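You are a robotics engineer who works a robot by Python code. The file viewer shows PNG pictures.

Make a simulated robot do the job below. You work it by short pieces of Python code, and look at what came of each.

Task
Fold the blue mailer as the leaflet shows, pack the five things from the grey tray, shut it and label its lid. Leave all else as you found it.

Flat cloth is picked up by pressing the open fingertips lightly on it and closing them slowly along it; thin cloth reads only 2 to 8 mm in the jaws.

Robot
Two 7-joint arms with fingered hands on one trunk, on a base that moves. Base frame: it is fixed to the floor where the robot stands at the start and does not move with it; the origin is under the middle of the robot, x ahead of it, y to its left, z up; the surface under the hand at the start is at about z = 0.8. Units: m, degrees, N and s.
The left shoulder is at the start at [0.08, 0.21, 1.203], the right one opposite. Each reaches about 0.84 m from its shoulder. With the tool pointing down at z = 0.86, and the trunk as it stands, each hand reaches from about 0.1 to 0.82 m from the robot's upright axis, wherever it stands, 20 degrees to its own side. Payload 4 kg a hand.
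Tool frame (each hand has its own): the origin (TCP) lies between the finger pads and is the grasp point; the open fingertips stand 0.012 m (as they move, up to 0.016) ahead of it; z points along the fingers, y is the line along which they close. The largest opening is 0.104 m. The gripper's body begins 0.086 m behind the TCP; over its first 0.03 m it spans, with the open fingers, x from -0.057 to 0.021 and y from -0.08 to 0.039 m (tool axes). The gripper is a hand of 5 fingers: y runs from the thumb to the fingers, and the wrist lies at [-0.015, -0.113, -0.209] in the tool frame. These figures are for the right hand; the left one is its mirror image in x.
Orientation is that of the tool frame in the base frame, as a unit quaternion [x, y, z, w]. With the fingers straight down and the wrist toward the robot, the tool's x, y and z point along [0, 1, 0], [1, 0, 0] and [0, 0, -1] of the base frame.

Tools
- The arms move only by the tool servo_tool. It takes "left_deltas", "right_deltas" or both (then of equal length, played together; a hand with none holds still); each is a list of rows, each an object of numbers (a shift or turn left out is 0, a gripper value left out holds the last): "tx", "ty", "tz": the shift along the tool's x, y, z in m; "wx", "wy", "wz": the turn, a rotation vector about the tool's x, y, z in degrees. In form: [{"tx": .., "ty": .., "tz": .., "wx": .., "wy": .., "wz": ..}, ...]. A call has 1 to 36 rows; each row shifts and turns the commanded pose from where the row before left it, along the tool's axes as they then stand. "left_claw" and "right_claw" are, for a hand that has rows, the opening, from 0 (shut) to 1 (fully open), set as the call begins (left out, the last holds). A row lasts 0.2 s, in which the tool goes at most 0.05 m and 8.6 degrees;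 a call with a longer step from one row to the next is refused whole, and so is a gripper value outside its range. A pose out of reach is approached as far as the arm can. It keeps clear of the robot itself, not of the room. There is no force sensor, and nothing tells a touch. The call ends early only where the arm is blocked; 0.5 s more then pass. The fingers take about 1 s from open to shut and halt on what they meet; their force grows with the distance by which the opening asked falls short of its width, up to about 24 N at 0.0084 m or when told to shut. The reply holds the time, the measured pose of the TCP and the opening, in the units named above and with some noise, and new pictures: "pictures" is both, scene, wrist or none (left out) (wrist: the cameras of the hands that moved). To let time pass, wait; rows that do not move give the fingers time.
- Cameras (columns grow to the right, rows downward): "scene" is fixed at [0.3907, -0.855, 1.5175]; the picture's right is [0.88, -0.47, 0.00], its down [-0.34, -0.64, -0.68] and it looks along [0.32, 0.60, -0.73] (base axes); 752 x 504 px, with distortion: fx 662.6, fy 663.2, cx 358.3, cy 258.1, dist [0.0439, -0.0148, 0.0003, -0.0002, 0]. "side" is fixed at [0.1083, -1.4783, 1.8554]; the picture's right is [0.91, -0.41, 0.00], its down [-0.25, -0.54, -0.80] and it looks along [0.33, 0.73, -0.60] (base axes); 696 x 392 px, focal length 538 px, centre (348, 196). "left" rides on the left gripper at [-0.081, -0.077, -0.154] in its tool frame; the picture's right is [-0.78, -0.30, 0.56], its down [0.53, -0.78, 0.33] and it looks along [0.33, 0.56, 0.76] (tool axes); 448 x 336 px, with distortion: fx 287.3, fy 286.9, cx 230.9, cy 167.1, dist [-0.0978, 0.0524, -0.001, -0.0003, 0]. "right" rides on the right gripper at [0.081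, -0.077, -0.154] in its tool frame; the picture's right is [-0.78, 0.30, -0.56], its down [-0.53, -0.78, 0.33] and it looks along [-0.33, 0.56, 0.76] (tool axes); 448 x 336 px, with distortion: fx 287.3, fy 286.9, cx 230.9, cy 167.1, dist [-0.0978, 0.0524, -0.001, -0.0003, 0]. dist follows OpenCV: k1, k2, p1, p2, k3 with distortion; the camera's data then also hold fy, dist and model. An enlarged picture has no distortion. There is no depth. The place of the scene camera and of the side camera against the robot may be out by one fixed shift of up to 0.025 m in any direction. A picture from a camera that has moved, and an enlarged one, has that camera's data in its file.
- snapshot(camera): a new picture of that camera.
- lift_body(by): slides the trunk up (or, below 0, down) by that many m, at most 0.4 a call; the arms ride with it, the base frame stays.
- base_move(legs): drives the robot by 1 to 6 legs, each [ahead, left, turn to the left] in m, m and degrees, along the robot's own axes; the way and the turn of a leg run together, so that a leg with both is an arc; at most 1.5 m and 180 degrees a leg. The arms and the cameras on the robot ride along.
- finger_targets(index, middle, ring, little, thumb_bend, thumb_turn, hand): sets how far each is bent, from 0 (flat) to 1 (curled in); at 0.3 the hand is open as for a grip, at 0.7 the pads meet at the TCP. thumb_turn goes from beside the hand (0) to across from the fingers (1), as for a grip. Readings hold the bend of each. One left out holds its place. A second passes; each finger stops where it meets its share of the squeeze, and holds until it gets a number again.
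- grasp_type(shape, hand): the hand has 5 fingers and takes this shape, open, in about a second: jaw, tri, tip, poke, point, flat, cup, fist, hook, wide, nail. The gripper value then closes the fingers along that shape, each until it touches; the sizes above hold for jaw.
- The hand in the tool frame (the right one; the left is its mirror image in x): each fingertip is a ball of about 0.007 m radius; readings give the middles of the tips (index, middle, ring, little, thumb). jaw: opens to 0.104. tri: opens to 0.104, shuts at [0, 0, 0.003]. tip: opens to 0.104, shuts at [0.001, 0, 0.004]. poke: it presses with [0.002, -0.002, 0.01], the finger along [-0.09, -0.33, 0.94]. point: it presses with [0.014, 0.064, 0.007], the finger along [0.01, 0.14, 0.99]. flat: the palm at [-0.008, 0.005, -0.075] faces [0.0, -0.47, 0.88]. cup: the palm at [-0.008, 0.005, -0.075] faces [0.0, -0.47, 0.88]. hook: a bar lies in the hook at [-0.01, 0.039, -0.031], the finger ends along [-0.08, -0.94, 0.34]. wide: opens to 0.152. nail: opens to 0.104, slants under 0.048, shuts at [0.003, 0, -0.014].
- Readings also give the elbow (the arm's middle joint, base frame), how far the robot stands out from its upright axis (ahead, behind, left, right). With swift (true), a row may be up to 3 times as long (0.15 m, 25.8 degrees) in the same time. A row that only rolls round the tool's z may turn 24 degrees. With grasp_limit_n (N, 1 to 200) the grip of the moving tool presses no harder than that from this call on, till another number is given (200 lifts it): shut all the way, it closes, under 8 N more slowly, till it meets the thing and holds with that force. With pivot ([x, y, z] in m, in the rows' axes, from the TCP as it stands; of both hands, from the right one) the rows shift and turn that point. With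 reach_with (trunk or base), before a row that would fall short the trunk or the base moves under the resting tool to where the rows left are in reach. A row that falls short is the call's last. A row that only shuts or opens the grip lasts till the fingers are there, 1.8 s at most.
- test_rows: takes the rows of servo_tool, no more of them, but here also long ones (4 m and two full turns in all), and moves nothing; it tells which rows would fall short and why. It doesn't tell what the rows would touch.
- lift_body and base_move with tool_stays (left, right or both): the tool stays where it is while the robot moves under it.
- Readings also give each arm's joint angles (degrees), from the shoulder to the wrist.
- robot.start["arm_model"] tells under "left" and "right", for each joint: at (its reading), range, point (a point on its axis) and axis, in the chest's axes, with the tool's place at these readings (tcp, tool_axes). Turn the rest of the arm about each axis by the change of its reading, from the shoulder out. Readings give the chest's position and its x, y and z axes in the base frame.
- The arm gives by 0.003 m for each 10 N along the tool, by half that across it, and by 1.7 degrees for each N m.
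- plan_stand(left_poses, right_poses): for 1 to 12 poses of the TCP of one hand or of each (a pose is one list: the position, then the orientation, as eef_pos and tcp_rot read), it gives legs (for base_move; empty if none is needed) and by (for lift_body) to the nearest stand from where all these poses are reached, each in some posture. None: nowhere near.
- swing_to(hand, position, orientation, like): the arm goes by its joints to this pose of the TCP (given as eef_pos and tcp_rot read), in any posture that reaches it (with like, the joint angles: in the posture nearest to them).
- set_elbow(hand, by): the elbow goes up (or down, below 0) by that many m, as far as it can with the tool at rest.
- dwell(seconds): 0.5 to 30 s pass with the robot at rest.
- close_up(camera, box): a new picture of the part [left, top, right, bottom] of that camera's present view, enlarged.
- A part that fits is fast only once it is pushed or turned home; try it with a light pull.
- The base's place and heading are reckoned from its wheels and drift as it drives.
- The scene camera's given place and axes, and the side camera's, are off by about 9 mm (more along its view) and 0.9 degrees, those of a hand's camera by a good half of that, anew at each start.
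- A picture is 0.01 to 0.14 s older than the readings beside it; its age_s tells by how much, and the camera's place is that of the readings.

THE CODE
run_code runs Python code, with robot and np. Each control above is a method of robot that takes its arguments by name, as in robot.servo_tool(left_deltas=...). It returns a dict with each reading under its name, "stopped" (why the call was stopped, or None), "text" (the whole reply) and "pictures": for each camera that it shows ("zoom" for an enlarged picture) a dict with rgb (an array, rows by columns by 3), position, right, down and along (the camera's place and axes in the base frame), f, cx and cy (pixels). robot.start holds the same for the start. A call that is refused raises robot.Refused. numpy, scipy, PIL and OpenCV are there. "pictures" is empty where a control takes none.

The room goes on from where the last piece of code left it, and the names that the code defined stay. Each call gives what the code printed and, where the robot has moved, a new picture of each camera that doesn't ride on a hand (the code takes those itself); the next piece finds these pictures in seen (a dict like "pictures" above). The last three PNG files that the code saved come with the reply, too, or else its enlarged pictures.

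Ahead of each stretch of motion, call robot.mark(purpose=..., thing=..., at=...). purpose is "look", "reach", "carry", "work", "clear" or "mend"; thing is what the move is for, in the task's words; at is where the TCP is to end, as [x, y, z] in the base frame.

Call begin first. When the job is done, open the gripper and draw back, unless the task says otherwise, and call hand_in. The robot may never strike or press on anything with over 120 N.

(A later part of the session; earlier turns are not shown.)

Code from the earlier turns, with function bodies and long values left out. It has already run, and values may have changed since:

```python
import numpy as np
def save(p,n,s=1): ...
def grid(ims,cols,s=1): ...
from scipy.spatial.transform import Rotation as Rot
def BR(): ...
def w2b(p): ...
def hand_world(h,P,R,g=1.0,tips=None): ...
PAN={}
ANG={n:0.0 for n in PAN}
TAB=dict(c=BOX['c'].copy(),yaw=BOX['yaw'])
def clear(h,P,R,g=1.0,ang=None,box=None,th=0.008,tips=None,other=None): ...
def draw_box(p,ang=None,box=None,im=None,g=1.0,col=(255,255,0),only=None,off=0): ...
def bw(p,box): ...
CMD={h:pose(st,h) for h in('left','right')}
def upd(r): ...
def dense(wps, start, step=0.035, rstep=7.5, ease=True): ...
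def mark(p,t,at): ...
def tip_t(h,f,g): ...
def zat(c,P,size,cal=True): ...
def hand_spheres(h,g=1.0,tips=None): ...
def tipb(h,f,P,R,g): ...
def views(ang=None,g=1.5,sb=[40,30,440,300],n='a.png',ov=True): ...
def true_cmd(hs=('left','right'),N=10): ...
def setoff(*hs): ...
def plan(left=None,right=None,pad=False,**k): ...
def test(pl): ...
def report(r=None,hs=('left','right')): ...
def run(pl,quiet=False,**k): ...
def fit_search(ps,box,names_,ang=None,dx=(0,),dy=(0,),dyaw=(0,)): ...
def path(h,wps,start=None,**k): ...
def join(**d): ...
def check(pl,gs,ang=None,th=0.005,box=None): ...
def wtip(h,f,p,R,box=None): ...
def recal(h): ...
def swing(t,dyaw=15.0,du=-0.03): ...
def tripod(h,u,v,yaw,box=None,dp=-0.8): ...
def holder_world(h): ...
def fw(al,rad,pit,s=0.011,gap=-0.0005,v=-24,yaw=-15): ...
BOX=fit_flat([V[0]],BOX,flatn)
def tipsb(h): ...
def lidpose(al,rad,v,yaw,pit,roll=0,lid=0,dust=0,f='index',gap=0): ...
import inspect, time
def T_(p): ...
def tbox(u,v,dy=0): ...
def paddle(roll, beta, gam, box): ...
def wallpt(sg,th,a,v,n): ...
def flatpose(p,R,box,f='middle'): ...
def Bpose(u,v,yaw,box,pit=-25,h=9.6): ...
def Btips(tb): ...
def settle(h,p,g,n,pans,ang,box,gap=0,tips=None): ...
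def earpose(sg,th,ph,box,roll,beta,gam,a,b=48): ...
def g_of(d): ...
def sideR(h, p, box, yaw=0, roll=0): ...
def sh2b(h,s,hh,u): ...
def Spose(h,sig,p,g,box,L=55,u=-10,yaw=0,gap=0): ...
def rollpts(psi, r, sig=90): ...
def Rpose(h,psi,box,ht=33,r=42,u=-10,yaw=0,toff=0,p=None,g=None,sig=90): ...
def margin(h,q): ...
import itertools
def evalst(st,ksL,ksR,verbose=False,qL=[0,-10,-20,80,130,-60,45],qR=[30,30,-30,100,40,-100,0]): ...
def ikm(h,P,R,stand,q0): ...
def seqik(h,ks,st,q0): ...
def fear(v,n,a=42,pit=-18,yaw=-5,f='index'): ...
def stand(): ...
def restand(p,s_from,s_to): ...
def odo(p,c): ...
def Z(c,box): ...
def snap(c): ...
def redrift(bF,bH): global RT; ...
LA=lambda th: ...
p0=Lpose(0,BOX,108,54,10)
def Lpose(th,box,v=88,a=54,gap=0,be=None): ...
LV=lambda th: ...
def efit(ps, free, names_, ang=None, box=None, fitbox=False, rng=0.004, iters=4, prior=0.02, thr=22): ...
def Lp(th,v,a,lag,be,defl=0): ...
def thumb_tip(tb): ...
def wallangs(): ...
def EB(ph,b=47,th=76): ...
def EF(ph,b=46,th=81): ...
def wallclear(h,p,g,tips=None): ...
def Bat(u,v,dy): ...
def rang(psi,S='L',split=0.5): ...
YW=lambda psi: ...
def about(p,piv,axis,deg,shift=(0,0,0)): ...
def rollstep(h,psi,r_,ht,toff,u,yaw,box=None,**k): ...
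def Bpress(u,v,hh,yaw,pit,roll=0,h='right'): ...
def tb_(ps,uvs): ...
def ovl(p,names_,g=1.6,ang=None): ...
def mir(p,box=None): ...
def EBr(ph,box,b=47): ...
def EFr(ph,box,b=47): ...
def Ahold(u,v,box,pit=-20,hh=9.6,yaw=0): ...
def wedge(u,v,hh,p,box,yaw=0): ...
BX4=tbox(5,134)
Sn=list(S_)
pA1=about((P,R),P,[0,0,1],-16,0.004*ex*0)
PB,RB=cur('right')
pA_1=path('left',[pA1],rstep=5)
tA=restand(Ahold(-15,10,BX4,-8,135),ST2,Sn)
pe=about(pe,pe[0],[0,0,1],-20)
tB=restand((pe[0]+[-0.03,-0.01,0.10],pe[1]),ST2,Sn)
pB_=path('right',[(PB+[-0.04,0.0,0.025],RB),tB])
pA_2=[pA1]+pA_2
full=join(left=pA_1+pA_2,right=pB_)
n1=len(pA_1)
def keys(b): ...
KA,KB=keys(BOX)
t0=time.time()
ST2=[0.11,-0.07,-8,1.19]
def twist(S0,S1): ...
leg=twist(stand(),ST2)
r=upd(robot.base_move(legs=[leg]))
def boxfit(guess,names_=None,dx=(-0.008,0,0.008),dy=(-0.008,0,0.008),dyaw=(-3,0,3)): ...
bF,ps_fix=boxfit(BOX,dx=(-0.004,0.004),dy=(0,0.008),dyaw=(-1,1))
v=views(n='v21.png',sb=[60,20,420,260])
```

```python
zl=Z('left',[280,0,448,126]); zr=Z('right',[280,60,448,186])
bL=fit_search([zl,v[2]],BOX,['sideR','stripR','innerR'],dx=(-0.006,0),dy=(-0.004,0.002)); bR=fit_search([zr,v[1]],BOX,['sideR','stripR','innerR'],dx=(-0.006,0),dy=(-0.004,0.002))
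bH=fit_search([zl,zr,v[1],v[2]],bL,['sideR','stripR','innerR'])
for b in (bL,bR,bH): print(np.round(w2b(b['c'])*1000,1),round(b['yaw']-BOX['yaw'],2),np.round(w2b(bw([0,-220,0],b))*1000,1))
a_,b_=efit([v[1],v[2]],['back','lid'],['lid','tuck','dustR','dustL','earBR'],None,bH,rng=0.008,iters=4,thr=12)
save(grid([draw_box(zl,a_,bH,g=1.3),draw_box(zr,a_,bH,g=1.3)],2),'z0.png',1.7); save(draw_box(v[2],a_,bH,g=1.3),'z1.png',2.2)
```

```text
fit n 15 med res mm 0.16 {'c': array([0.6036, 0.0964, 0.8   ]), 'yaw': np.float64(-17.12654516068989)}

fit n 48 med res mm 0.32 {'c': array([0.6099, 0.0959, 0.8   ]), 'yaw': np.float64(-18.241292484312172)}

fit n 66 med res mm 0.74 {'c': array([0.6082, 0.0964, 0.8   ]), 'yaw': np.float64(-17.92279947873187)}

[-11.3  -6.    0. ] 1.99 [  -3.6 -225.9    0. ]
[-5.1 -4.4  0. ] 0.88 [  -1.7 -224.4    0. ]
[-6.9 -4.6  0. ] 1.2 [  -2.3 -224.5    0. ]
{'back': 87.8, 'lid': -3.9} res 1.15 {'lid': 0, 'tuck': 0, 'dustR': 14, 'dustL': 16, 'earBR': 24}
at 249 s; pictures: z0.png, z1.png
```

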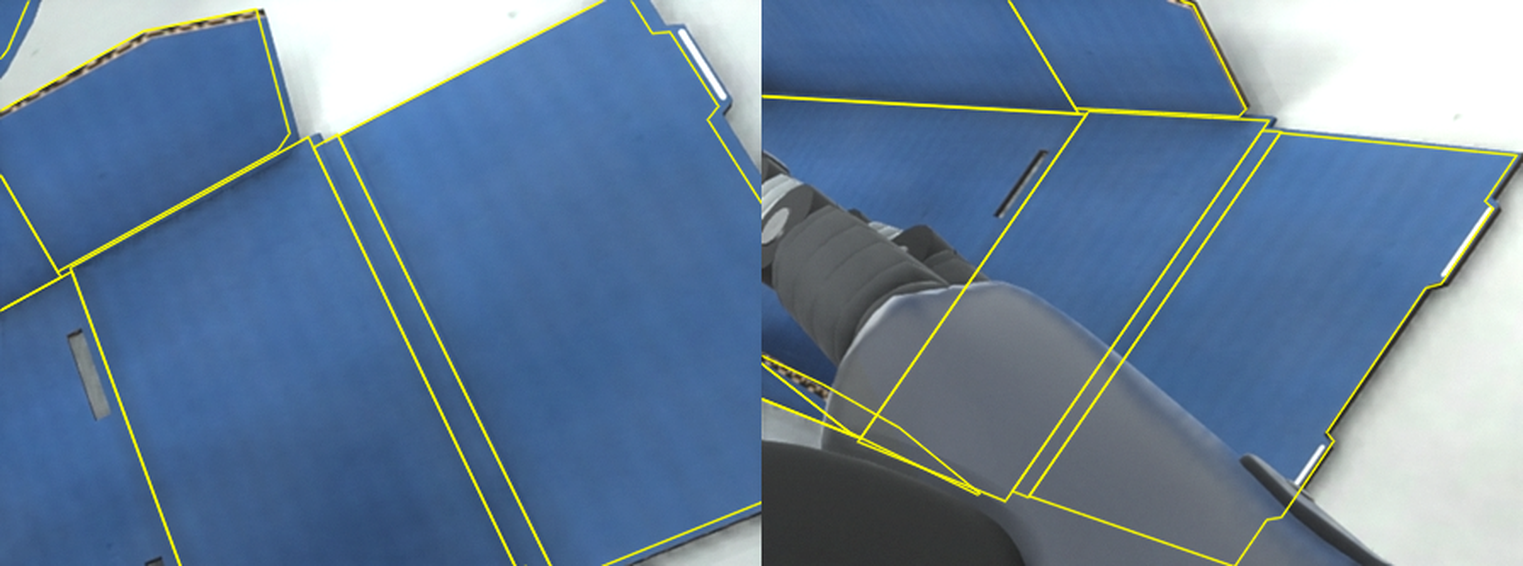

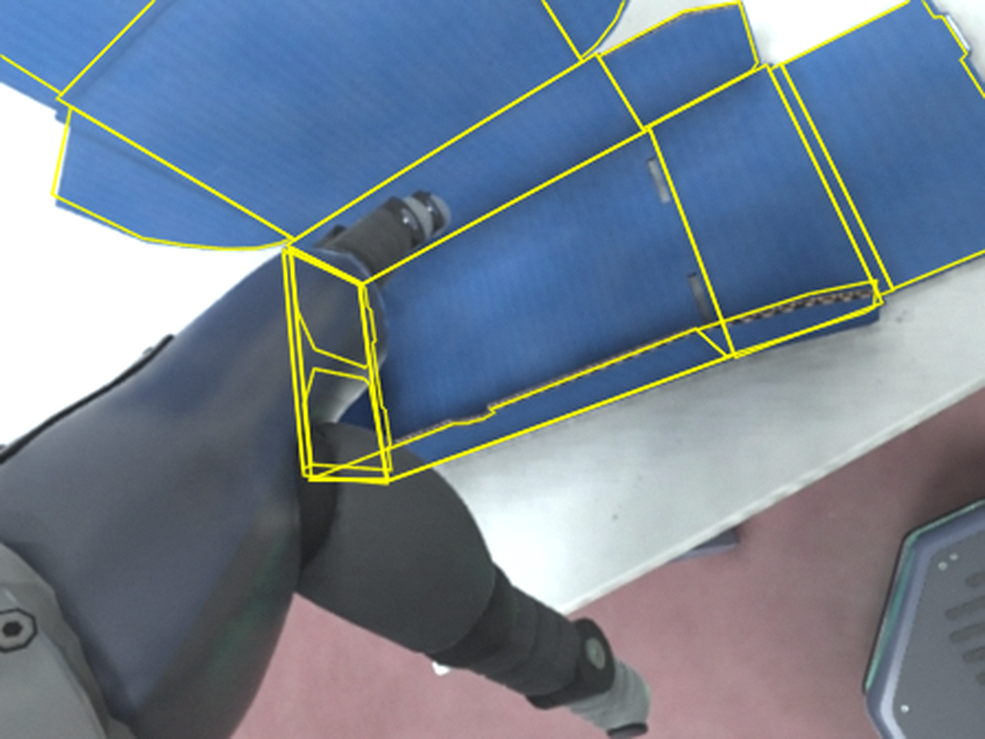

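```python
redrift(dict(BOX),bR); BOX.update(bR); ANG.update(front=85,back=87.5,lid=0,earFR=-4)
r=upd(robot.dwell(seconds=0.5)); print(r['right_fingertips'][4])
Ap=Ahold(20,12,BOX,-20)
wA=[(Ahold(12,12,BOX,-17,75)),(*Ahold(20,12,BOX,-20,20),0.025),(*Ap,0.012),(Ap[0]-[0,0,0.02],Ap[1],0.008)]
e0=EFr(-22,BOX,49)
wB=[(e0[0]+[0,0,0.03]+BR().apply([-0.015,-0.01,0]),e0[1]),(*e0,0.02)]
pA_=path('left',wA); pB_=path('right',wB); print(len(pA_),len(pB_))
wB2=[(*EFr(ph,BOX),0.018) for ph in (5,30,55,80,105,130,157)]
pB2=path('right',wB2,start=pB_[-1])
pl=join(left=pA_,right=pB_); check(pl,dict(left='wide',right='wide'),th=0.008); test(pl)
pl2=join(left=pA_,right=pl['right']+pB2); test(pl2)
Aw=hand_world('left',*Ap,'wide')
for ph in (30,80,130,157): print(ph,clear('right',*EFr(ph,BOX),'wide',{'earFR':ph},th=0.008,other=Aw),clear('right',*EBr(ph,BOX),'wide',{'earBR':ph,'earFR':90},th=0.008,other=Aw))
```

```text
[0.0945, 0.0058, -0.0522]
9 6
5 L ['base:middle 2', 'TABLE:middle 5'] R []
6 L ['base:middle -7', 'TABLE:middle -4'] R []
7 L ['base:middle -8', 'TABLE:middle -12'] R []
8 L ['base:middle -8', 'TABLE:middle -18'] R []
test: 9 rows; every row is in reach
test: 17 rows; every row is in reach
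30 ['earFR:middle -1'] ['earBR:middle 1']
80 ['earFR:middle_nail -1'] ['earBR:middle 0']
130 ['earFR:middle 1'] ['earBR:middle_nail -2']
157 ['earFR:middle 1'] ['earBR:middle_nail -1']
at 250 s; pictures: scene, side
```

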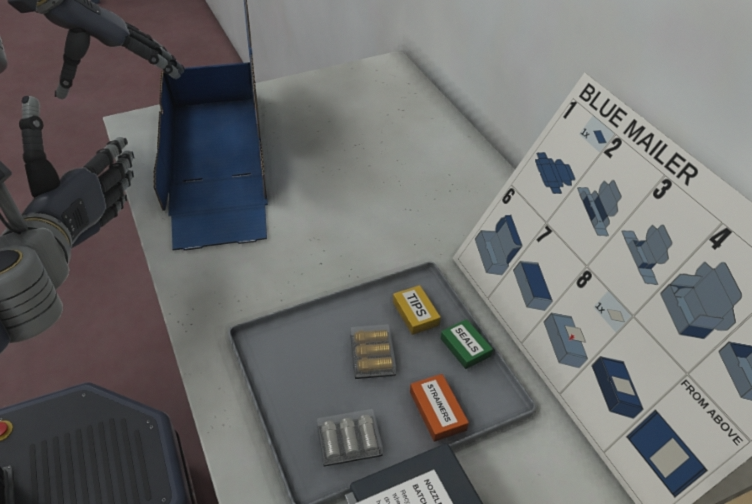

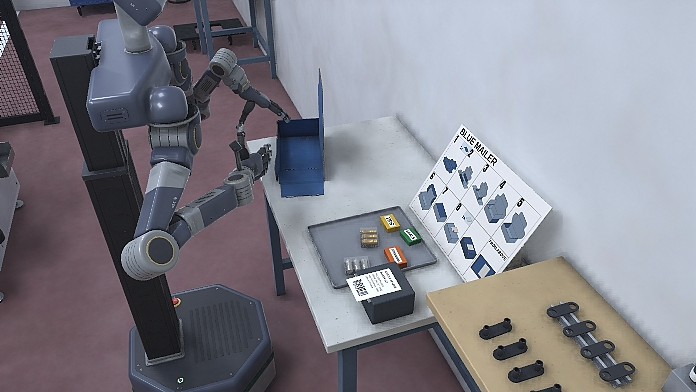

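```python
mark('reach','right front ear of the blue mailer',e0[0]); r=run(pl); setoff('right'); print(tipsb('left').tolist(),tipsb('right').tolist())
pl=plan(right=wB2); mark('work','right front ear of the blue mailer',wB2[-1][0]); r=run(pl); r=upd(robot.dwell(seconds=2)); print(tipsb('right').tolist())
v=views({'earFR':152},n='v22.png',sb=[100,60,340,221])
```

```text
left P [0.5315 0.1229 0.8147] err [ 2.4 -1.2  6.7] [-0.6 -2.3 -0.1] off [ 0.2  0.  -1.2] open 0.1478 bend [0.0, 0.0, 0.0, 0.0, 0.27, 0.97] q [ 80.  41. -92. 110.  38. -85.  13.]
right P [ 0.3609 -0.0415  0.8707] err [ 0.7  1.5 -2. ] [-0.   0.2 -0. ] off [0.2 0.7 1.4] open 0.1111 bend [0.0, 0.0, 0.0, 0.0, 0.34, 0.11] q [  83.   40. -137.  106.  114.  -30.   -5.]
t 252.8 stopped None
[[17.0, -11.0, 9.0], [36.0, 12.0, 10.0], [18.0, 34.0, 9.0], [1.0, 55.0, 27.0], [-144.0, -4.0, 33.0]] [[-103.0, -159.0, 74.0], [-103.0, -153.0, 50.0], [-105.0, -166.0, 30.0], [-112.0, -196.0, 16.0], [-146.0, -222.0, 173.0]]
left P [0.5339 0.1217 0.815 ] err [ 4.8 -2.4  7. ] [-0.7 -2.6  0. ] off [ 0.2  0.  -1.2] open 0.1508 bend [0.0, 0.0, 0.0, 0.0, 0.27, 0.97] q [ 81.  41. -92. 111.  38. -85.  13.]
right P [ 0.4502 -0.0103  0.8843] err [ 2.  -1.4  2.1] [ 0.  -0.3 -0.1] off [ 0.9  2.2 -0.6] open 0.1132 bend [0.0, 0.0, 0.0, 0.0, 0.34, 0.08] q [ 38.  40. -95.  81. 122. -51.   0.]
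t 255.6 stopped None
[[-46.0, -78.0, 83.0], [-46.0, -72.0, 59.0], [-44.0, -86.0, 39.0], [-46.0, -117.0, 25.0], [-65.0, -150.0, 185.0]]
at 259 s; pictures: scene, side, v22.png
```

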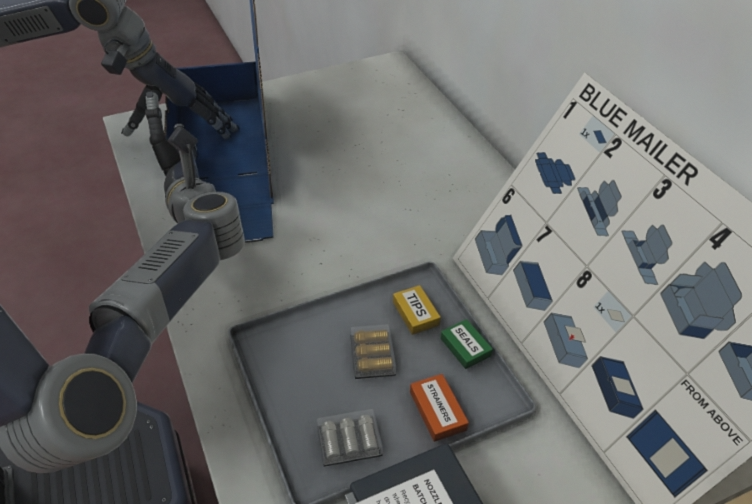

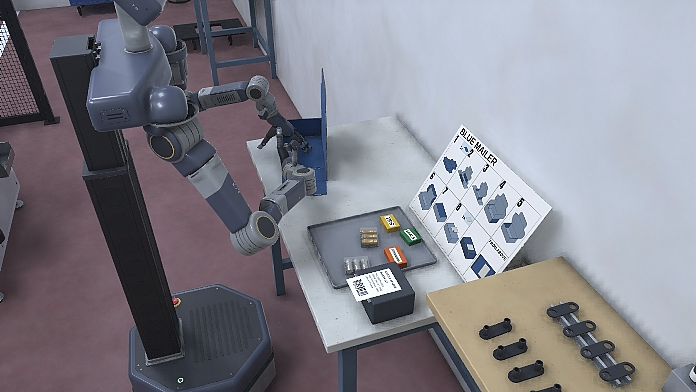

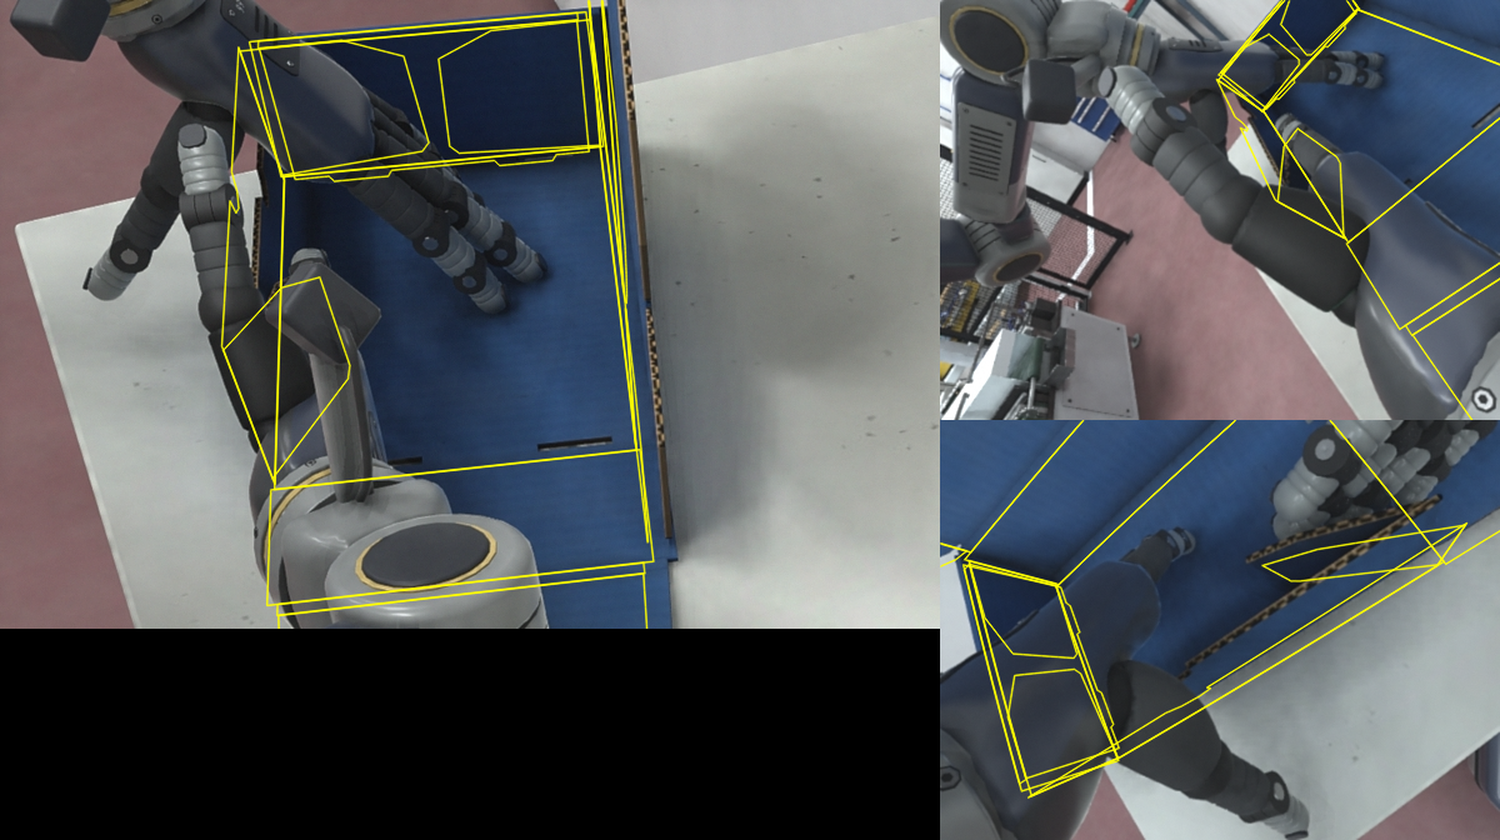

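```python
BOX['c']=bw([9,0,0],BOX)
def Bflat(p,roll,be=0,gam=-13): return mir(flatpose([p[0],-p[1],p[2]],paddle(roll,be,gam,BOX),BOX))
wB=[(*EFr(ph,BOX),0.016) for ph in (140,115,88)]+[Bflat([-15,-160,58],90),Bflat([30,-205,60],88)]
pl=plan(right=wB)
if test(pl):
    mark('reach','right back ear of the blue mailer',EBr(-15,BOX)[0]); r=run(pl)
ps_=[zat('scene',bw([0,-90,10],BOX),0.5),zat('side',bw([0,-90,10],BOX),0.6),snap('left')]
bF=fit_search(ps_,BOX,['sideR','stripR','innerR'],dx=(-0.003,0.003),dy=(-0.003,0.003)); print(np.round(w2b(bF['c'])*1000,1),bF['yaw']-BOX['yaw']); BOX.update(bF)
v=views({'earFR':92,'front':88},n='v23.png',sb=[100,60,340,221])
```

```text
test: 6 rows; every row is in reach
left P [0.5339 0.122  0.8148] err [ 4.8 -2.1  6.8] [-0.7 -2.8  0.2] off [ 0.2  0.  -1.2] open 0.1472 bend [0.0, 0.0, 0.0, 0.0, 0.27, 0.97] q [ 81.  41. -92. 111.  38. -85.  13.]
right P [ 0.4835 -0.1477  0.8904] err [-1.2 -2.5  2.1] [ 0.  -0.5  0. ] off [ 0.9  2.2 -0.6] open 0.1135 bend [0.0, 0.0, 0.0, 0.0, 0.33, 0.04] q [  64.   43. -100.   83.  126.  -61.   -3.]
t 261.1 stopped None
fit n 23 med res mm 0.19 {'c': array([0.6184, 0.0957, 0.8   ]), 'yaw': np.float64(-17.883696610848364)}

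[-0.8  2.5  0. ] 0.35759587346380783
at 261 s; pictures: scene, side, v23.png
```

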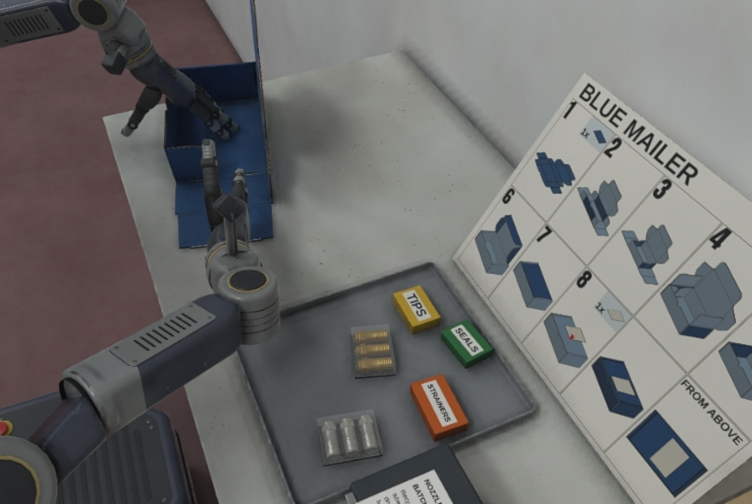

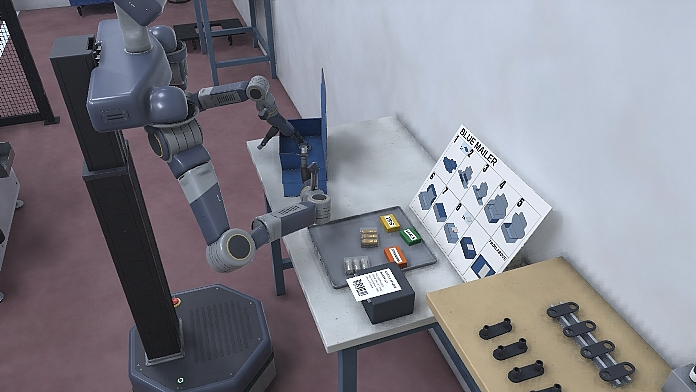

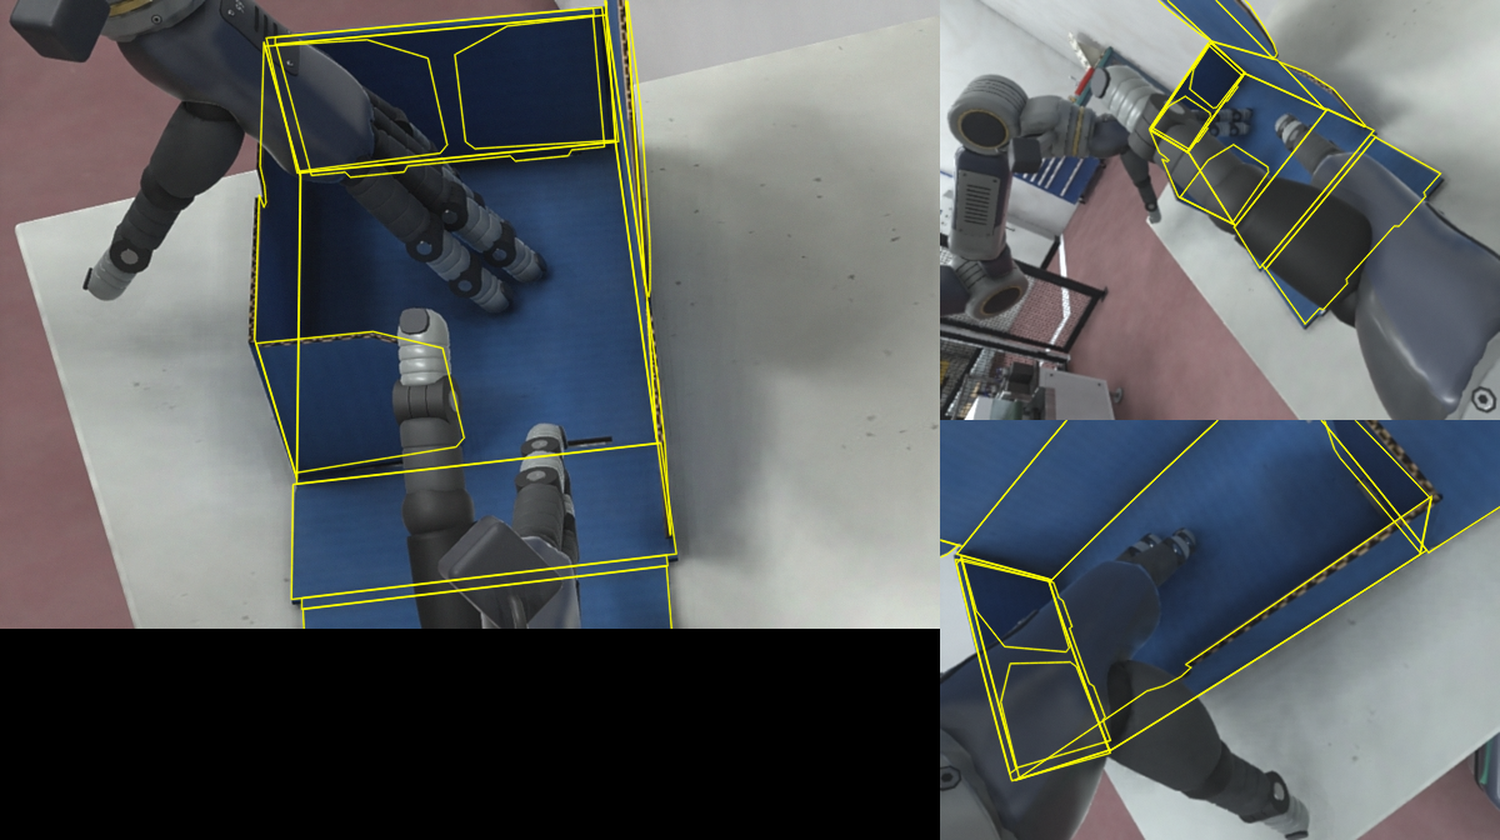

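```python
import inspect
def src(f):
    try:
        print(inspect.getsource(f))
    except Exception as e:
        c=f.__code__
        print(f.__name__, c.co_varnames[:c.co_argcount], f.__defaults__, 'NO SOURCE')
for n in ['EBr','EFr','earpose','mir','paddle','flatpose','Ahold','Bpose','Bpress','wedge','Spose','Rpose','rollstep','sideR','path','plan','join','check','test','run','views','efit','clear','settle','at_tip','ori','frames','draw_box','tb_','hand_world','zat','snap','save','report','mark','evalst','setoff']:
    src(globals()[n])
print(ANG,BOX)
print(PAN.keys() if hasattr(PAN,'keys') else PAN)
```

```text
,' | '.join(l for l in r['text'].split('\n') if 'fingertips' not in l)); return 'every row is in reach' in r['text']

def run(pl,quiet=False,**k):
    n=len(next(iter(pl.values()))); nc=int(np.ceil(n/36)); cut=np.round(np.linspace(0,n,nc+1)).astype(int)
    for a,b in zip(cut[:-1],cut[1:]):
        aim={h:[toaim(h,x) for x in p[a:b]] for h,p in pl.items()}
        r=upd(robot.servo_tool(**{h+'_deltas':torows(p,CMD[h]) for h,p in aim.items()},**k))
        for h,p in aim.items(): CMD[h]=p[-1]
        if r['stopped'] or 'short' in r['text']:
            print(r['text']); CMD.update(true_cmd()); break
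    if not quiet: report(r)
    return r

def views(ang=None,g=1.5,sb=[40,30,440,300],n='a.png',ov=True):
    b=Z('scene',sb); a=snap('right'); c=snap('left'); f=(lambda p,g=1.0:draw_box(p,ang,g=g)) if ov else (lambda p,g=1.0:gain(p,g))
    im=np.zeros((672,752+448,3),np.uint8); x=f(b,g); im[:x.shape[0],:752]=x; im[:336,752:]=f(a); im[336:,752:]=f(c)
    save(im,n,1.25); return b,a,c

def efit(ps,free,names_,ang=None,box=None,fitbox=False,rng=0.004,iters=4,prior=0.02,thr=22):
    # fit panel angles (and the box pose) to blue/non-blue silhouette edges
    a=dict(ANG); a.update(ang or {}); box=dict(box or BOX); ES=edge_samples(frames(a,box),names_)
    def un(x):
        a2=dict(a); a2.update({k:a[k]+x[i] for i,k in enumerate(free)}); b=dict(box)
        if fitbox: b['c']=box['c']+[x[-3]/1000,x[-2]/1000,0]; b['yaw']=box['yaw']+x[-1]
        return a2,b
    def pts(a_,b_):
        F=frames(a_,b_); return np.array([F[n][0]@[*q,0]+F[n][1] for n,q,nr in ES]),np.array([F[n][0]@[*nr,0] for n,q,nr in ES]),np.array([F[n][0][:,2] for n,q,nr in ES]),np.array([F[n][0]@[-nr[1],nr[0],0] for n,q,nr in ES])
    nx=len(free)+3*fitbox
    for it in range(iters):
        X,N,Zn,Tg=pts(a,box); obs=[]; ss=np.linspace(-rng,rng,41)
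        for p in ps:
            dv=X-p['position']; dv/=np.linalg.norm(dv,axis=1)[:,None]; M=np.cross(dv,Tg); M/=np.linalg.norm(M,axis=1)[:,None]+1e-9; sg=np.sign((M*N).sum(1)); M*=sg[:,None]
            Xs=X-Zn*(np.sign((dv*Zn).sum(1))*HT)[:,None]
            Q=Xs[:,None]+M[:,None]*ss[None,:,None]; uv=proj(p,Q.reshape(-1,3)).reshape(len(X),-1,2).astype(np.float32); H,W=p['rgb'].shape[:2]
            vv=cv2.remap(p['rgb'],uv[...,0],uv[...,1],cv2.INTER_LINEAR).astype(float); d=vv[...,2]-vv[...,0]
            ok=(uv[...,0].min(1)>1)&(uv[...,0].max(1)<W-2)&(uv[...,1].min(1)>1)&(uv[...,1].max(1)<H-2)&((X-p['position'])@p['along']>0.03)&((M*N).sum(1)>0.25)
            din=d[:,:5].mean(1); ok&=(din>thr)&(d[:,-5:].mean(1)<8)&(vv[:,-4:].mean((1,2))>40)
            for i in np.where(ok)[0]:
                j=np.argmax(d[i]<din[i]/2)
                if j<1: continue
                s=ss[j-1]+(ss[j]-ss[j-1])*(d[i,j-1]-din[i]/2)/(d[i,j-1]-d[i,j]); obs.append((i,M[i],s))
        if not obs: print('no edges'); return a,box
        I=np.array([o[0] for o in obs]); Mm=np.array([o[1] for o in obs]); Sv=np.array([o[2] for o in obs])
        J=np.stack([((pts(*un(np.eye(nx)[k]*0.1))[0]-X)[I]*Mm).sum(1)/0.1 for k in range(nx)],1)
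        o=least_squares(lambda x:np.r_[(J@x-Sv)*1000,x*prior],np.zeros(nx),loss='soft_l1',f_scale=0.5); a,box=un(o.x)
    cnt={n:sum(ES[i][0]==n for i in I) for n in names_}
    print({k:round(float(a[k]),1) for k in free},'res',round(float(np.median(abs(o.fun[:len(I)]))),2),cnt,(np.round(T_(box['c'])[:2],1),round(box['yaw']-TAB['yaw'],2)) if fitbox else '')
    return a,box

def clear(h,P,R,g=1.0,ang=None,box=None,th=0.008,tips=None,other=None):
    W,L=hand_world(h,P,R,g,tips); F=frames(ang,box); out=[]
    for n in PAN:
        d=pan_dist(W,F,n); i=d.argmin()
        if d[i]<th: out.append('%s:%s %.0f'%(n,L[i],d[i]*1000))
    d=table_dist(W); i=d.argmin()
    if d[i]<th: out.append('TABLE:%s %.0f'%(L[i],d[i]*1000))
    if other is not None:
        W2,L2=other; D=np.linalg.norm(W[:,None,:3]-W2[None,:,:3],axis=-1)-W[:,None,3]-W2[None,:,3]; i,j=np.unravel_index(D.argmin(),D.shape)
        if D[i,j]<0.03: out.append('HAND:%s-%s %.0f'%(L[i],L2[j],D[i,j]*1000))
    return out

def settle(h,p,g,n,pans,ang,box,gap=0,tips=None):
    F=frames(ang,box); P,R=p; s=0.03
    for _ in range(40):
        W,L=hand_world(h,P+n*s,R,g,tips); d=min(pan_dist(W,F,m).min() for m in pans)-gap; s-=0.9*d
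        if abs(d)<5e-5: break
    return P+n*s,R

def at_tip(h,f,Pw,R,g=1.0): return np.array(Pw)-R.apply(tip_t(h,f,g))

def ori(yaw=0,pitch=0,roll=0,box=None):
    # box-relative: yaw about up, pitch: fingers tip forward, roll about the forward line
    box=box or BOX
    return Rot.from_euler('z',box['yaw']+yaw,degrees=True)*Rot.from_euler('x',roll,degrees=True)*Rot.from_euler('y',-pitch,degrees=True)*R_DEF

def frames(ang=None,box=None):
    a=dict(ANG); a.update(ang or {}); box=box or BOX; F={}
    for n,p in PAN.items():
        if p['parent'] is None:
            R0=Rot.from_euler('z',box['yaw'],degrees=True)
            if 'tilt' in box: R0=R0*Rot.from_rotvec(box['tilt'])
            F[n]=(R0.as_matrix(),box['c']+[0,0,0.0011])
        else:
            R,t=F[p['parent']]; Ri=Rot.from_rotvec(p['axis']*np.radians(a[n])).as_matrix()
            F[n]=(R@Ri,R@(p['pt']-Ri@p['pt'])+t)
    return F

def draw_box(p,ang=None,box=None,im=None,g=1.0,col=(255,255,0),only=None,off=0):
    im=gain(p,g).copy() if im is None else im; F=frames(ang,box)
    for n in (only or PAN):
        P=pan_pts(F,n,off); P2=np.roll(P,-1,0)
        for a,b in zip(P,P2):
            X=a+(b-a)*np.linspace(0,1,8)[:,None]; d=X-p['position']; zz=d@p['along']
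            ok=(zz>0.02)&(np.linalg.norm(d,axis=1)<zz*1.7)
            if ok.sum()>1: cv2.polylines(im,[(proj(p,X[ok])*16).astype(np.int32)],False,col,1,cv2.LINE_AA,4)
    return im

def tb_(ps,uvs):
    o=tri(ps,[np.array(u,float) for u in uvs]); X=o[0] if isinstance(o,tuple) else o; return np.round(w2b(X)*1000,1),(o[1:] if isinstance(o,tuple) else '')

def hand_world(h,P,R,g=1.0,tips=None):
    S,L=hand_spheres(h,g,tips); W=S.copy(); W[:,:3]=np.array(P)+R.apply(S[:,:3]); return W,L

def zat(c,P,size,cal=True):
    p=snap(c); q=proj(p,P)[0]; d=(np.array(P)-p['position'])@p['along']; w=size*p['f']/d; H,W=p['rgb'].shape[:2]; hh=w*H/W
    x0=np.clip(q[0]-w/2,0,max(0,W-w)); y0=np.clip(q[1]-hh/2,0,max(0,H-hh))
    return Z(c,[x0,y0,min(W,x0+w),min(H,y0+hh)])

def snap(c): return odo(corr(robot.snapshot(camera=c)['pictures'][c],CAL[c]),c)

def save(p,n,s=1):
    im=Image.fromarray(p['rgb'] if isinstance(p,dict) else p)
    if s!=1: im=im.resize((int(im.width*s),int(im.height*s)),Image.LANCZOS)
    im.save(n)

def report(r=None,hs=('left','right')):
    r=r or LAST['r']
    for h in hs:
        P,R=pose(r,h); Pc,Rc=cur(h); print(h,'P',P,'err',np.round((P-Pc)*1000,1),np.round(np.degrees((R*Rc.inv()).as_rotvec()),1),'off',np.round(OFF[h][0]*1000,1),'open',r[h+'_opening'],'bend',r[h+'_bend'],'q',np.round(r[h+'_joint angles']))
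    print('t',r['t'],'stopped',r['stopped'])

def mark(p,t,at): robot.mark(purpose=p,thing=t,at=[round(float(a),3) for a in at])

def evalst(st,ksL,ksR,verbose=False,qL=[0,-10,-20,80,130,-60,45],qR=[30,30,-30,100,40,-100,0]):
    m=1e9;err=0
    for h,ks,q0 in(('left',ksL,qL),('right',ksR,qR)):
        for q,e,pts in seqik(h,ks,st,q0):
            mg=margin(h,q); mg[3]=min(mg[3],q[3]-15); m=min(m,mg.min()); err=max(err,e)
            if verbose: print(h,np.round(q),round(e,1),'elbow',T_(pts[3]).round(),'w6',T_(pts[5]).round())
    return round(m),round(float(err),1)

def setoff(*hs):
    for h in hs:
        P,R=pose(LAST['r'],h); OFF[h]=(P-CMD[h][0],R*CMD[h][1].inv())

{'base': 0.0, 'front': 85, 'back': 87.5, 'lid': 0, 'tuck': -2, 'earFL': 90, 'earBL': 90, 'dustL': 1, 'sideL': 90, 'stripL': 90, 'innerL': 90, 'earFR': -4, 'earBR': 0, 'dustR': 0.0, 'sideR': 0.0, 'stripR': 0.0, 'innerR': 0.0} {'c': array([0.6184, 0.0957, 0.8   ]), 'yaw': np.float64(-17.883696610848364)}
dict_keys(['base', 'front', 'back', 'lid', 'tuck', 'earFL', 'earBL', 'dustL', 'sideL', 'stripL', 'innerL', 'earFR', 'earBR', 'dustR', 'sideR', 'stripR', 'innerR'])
at 261 s; pictures: none, as the robot has not moved
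```

```python
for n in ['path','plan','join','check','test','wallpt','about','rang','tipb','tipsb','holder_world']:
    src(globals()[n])
ANG['earFR']=90
report()
_=views()
```

```text
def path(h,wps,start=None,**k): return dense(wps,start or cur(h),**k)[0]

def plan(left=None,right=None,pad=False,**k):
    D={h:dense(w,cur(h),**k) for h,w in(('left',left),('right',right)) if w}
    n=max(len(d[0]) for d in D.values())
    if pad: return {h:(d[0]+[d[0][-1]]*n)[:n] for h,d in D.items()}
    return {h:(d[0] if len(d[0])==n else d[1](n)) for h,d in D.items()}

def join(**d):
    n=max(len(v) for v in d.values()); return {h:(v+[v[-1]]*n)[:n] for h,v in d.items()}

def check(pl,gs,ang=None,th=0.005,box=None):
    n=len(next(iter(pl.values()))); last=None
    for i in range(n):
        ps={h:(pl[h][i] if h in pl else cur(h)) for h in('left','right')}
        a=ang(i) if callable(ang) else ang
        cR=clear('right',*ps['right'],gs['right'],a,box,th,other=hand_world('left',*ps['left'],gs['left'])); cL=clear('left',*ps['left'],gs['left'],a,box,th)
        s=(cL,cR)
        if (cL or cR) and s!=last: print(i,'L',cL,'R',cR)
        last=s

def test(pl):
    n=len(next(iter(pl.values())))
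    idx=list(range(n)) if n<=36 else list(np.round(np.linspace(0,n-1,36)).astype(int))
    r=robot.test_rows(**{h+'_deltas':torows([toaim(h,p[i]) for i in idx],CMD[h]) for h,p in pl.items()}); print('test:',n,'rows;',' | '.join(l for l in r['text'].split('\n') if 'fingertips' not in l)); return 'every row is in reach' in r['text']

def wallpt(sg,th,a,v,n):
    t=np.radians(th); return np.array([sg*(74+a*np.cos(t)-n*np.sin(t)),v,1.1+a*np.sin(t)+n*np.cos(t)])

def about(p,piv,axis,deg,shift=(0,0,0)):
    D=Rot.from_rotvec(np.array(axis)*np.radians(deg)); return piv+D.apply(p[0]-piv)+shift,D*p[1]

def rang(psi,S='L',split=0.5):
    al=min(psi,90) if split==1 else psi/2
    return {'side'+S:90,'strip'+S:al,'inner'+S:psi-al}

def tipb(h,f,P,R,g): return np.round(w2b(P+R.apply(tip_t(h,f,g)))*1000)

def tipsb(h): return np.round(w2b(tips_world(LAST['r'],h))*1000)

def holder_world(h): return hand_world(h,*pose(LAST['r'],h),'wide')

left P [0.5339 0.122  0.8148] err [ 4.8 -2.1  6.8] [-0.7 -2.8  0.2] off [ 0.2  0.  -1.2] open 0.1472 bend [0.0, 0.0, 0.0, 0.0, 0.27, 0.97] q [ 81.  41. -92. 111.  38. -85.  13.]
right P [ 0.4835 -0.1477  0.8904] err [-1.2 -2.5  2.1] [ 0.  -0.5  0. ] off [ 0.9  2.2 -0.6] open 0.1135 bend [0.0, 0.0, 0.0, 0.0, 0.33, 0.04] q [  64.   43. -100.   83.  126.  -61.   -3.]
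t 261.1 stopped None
at 261 s; pictures: a.png
```

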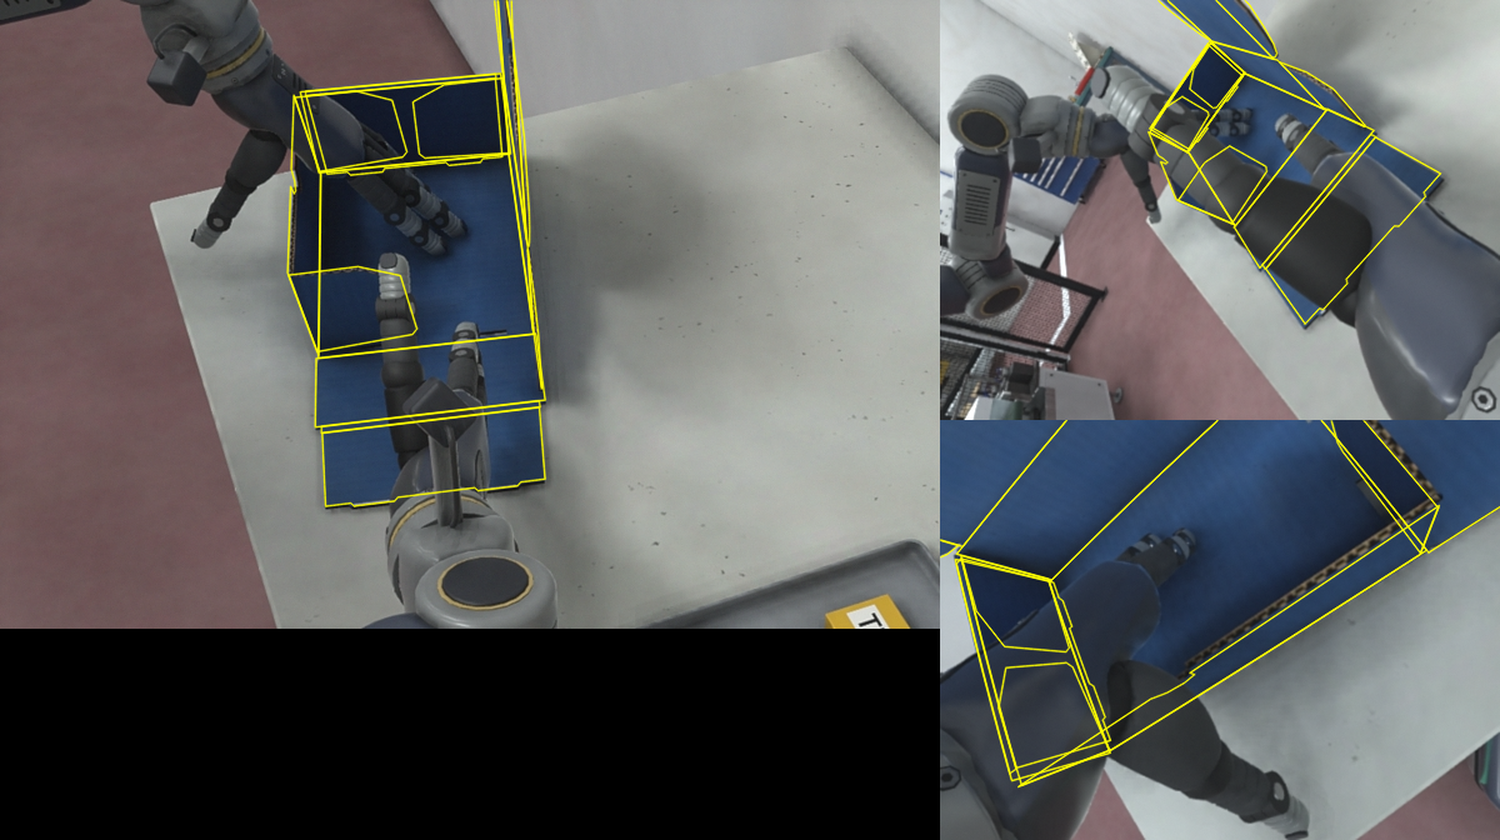

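```python
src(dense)
print(tipsb('right'))
for ph in (-15,20,50,90,120,157):
    p=EBr(ph,BOX); print(ph,[tipb('right',f,*p,'wide').tolist() for f in ('index','middle','ring','little')],clear('right',*p,'wide',{'earBR':max(ph,0)},None,0.005,other=holder_world('left')))
p0=EBr(-15,BOX)
pv=(p0[0]+BR().apply([-0.002,-0.045,0.004]) if callable(BR) else None,p0[1])
print(tipb('right','middle',*pv,'wide'))
```

```text
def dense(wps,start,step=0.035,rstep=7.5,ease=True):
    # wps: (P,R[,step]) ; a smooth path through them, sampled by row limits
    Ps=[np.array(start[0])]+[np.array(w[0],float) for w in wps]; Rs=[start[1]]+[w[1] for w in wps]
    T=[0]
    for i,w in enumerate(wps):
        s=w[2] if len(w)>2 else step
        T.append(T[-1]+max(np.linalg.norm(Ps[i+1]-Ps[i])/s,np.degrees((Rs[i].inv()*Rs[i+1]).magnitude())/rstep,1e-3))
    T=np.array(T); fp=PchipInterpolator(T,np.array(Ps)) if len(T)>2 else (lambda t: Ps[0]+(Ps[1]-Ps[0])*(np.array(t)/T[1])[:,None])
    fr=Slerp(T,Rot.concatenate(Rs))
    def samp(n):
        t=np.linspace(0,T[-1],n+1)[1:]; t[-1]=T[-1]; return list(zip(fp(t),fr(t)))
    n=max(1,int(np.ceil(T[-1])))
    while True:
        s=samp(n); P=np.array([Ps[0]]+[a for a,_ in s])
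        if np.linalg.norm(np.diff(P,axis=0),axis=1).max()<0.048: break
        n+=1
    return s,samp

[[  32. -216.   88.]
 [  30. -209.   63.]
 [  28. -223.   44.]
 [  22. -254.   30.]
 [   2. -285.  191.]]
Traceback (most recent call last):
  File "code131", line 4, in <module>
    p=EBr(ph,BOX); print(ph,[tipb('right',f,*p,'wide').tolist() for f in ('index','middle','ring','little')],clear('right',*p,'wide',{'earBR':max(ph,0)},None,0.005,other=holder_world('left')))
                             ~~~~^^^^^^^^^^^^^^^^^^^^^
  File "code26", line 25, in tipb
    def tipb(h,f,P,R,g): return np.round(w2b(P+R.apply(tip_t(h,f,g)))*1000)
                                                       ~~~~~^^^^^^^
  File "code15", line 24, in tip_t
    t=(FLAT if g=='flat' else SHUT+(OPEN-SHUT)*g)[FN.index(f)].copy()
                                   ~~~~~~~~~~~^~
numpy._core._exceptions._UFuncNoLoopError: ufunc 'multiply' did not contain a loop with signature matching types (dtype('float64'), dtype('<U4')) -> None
at 261 s; pictures: none, as the robot has not moved
```

```python
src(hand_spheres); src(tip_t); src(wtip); print(BR)
for ph in (-15,20,50,90,120,157):
    p=EBr(ph,BOX); print(ph,[tipb('right',f,*p,'flat').tolist() for f in ('index','middle','ring','little')],clear('right',*p,'wide',{'earBR':max(ph,0)},None,0.005,other=holder_world('left')))
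```

```text
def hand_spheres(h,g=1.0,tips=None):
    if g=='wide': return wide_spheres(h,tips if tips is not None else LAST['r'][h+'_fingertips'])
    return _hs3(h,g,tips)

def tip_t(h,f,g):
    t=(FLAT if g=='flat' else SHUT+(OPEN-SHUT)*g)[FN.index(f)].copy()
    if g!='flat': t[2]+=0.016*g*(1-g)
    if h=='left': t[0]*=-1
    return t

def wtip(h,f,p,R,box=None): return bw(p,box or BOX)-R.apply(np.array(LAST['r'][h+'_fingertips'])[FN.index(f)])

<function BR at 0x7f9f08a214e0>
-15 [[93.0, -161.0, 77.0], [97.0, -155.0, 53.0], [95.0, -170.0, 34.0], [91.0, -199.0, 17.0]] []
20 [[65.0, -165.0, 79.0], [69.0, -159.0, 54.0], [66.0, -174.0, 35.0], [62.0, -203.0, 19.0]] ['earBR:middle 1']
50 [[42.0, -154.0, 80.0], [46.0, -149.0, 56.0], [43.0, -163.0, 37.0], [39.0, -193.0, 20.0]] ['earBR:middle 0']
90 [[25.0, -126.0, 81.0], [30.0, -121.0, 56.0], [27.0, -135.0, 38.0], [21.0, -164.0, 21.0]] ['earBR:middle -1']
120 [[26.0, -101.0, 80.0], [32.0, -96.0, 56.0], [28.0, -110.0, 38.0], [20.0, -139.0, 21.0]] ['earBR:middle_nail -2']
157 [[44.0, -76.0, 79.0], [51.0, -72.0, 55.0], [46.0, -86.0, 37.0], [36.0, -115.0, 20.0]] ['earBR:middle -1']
at 261 s; pictures: none, as the robot has not moved
```

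```python
p0=EBr(-15,BOX)
pv=(p0[0]+BR().apply([-0.008,-0.050,0.003]),p0[1])
wps=[(*pv,0.035),(*p0,0.025)]+[(*EBr(ph,BOX),0.014) for ph in (5,25,50,75,100,125,145,157)]
pl=plan(right=wps)
check(pl,dict(left='wide',right='wide'),th=0.004)
test(pl); print(len(pl['right']))
```

```text
0 L ['base:middle -8', 'TABLE:middle -12'] R []
4 L ['base:middle -8', 'TABLE:middle -12'] R ['earBR:ring 0']
5 L ['base:middle -8', 'TABLE:middle -12'] R ['earBR:middle -8']
6 L ['base:middle -8', 'TABLE:middle -12'] R ['earBR:middle 4']
7 L ['base:middle -8', 'TABLE:middle -12'] R []
test: 16 rows; every row is in reach
16
at 261 s; pictures: scene, side
```

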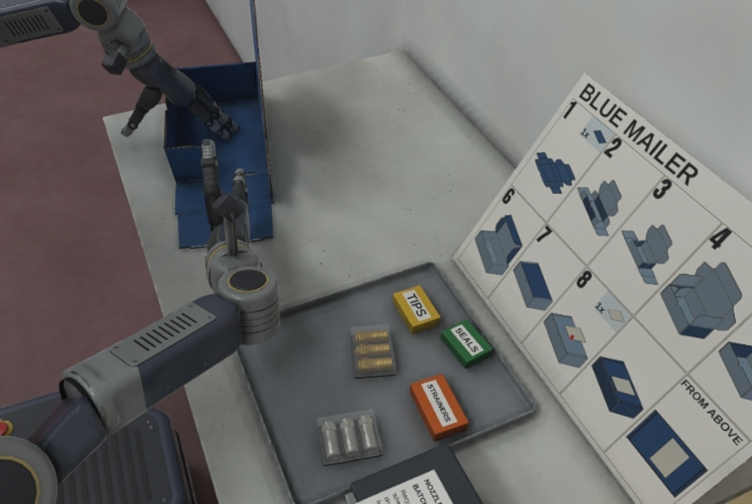

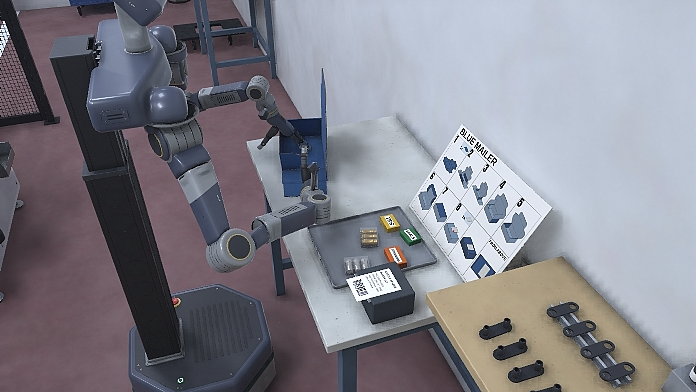

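```python
mark('work','right back ear of the blue mailer',pl['right'][-1][0])
r=run(pl)
print(tipsb('right'),tipsb('left'))
_=views({'earBR':157})
```

```text
left P [0.5335 0.1217 0.8147] err [ 4.4 -2.4  6.7] [-0.8 -2.8 -0.1] off [ 0.2  0.  -1.2] open 0.1476 bend [0.0, 0.0, 0.0, 0.0, 0.27, 0.97] q [ 81.  41. -92. 111.  38. -85.  13.]
right P [ 0.5406 -0.0068  0.8886] err [-2.6  0.2  1.5] [-0. -0.  0.] off [ 0.9  2.2 -0.6] open 0.1135 bend [0.0, 0.0, 0.01, 0.0, 0.33, 0.04] q [ 36.  41. -93.  78. 125. -34.   6.]
t 264.8 stopped None
[[  51.  -79.   81.]
 [  52.  -73.   59.]
 [  43.  -87.   39.]
 [  33. -115.   25.]
 [  15. -141.  187.]] [[  11.  -14.   10.]
 [  27.    8.    7.]
 [  14.   31.   11.]
 [  -5.   52.   28.]
 [-150.   -6.   33.]]
at 265 s; pictures: scene, side, a.png
```

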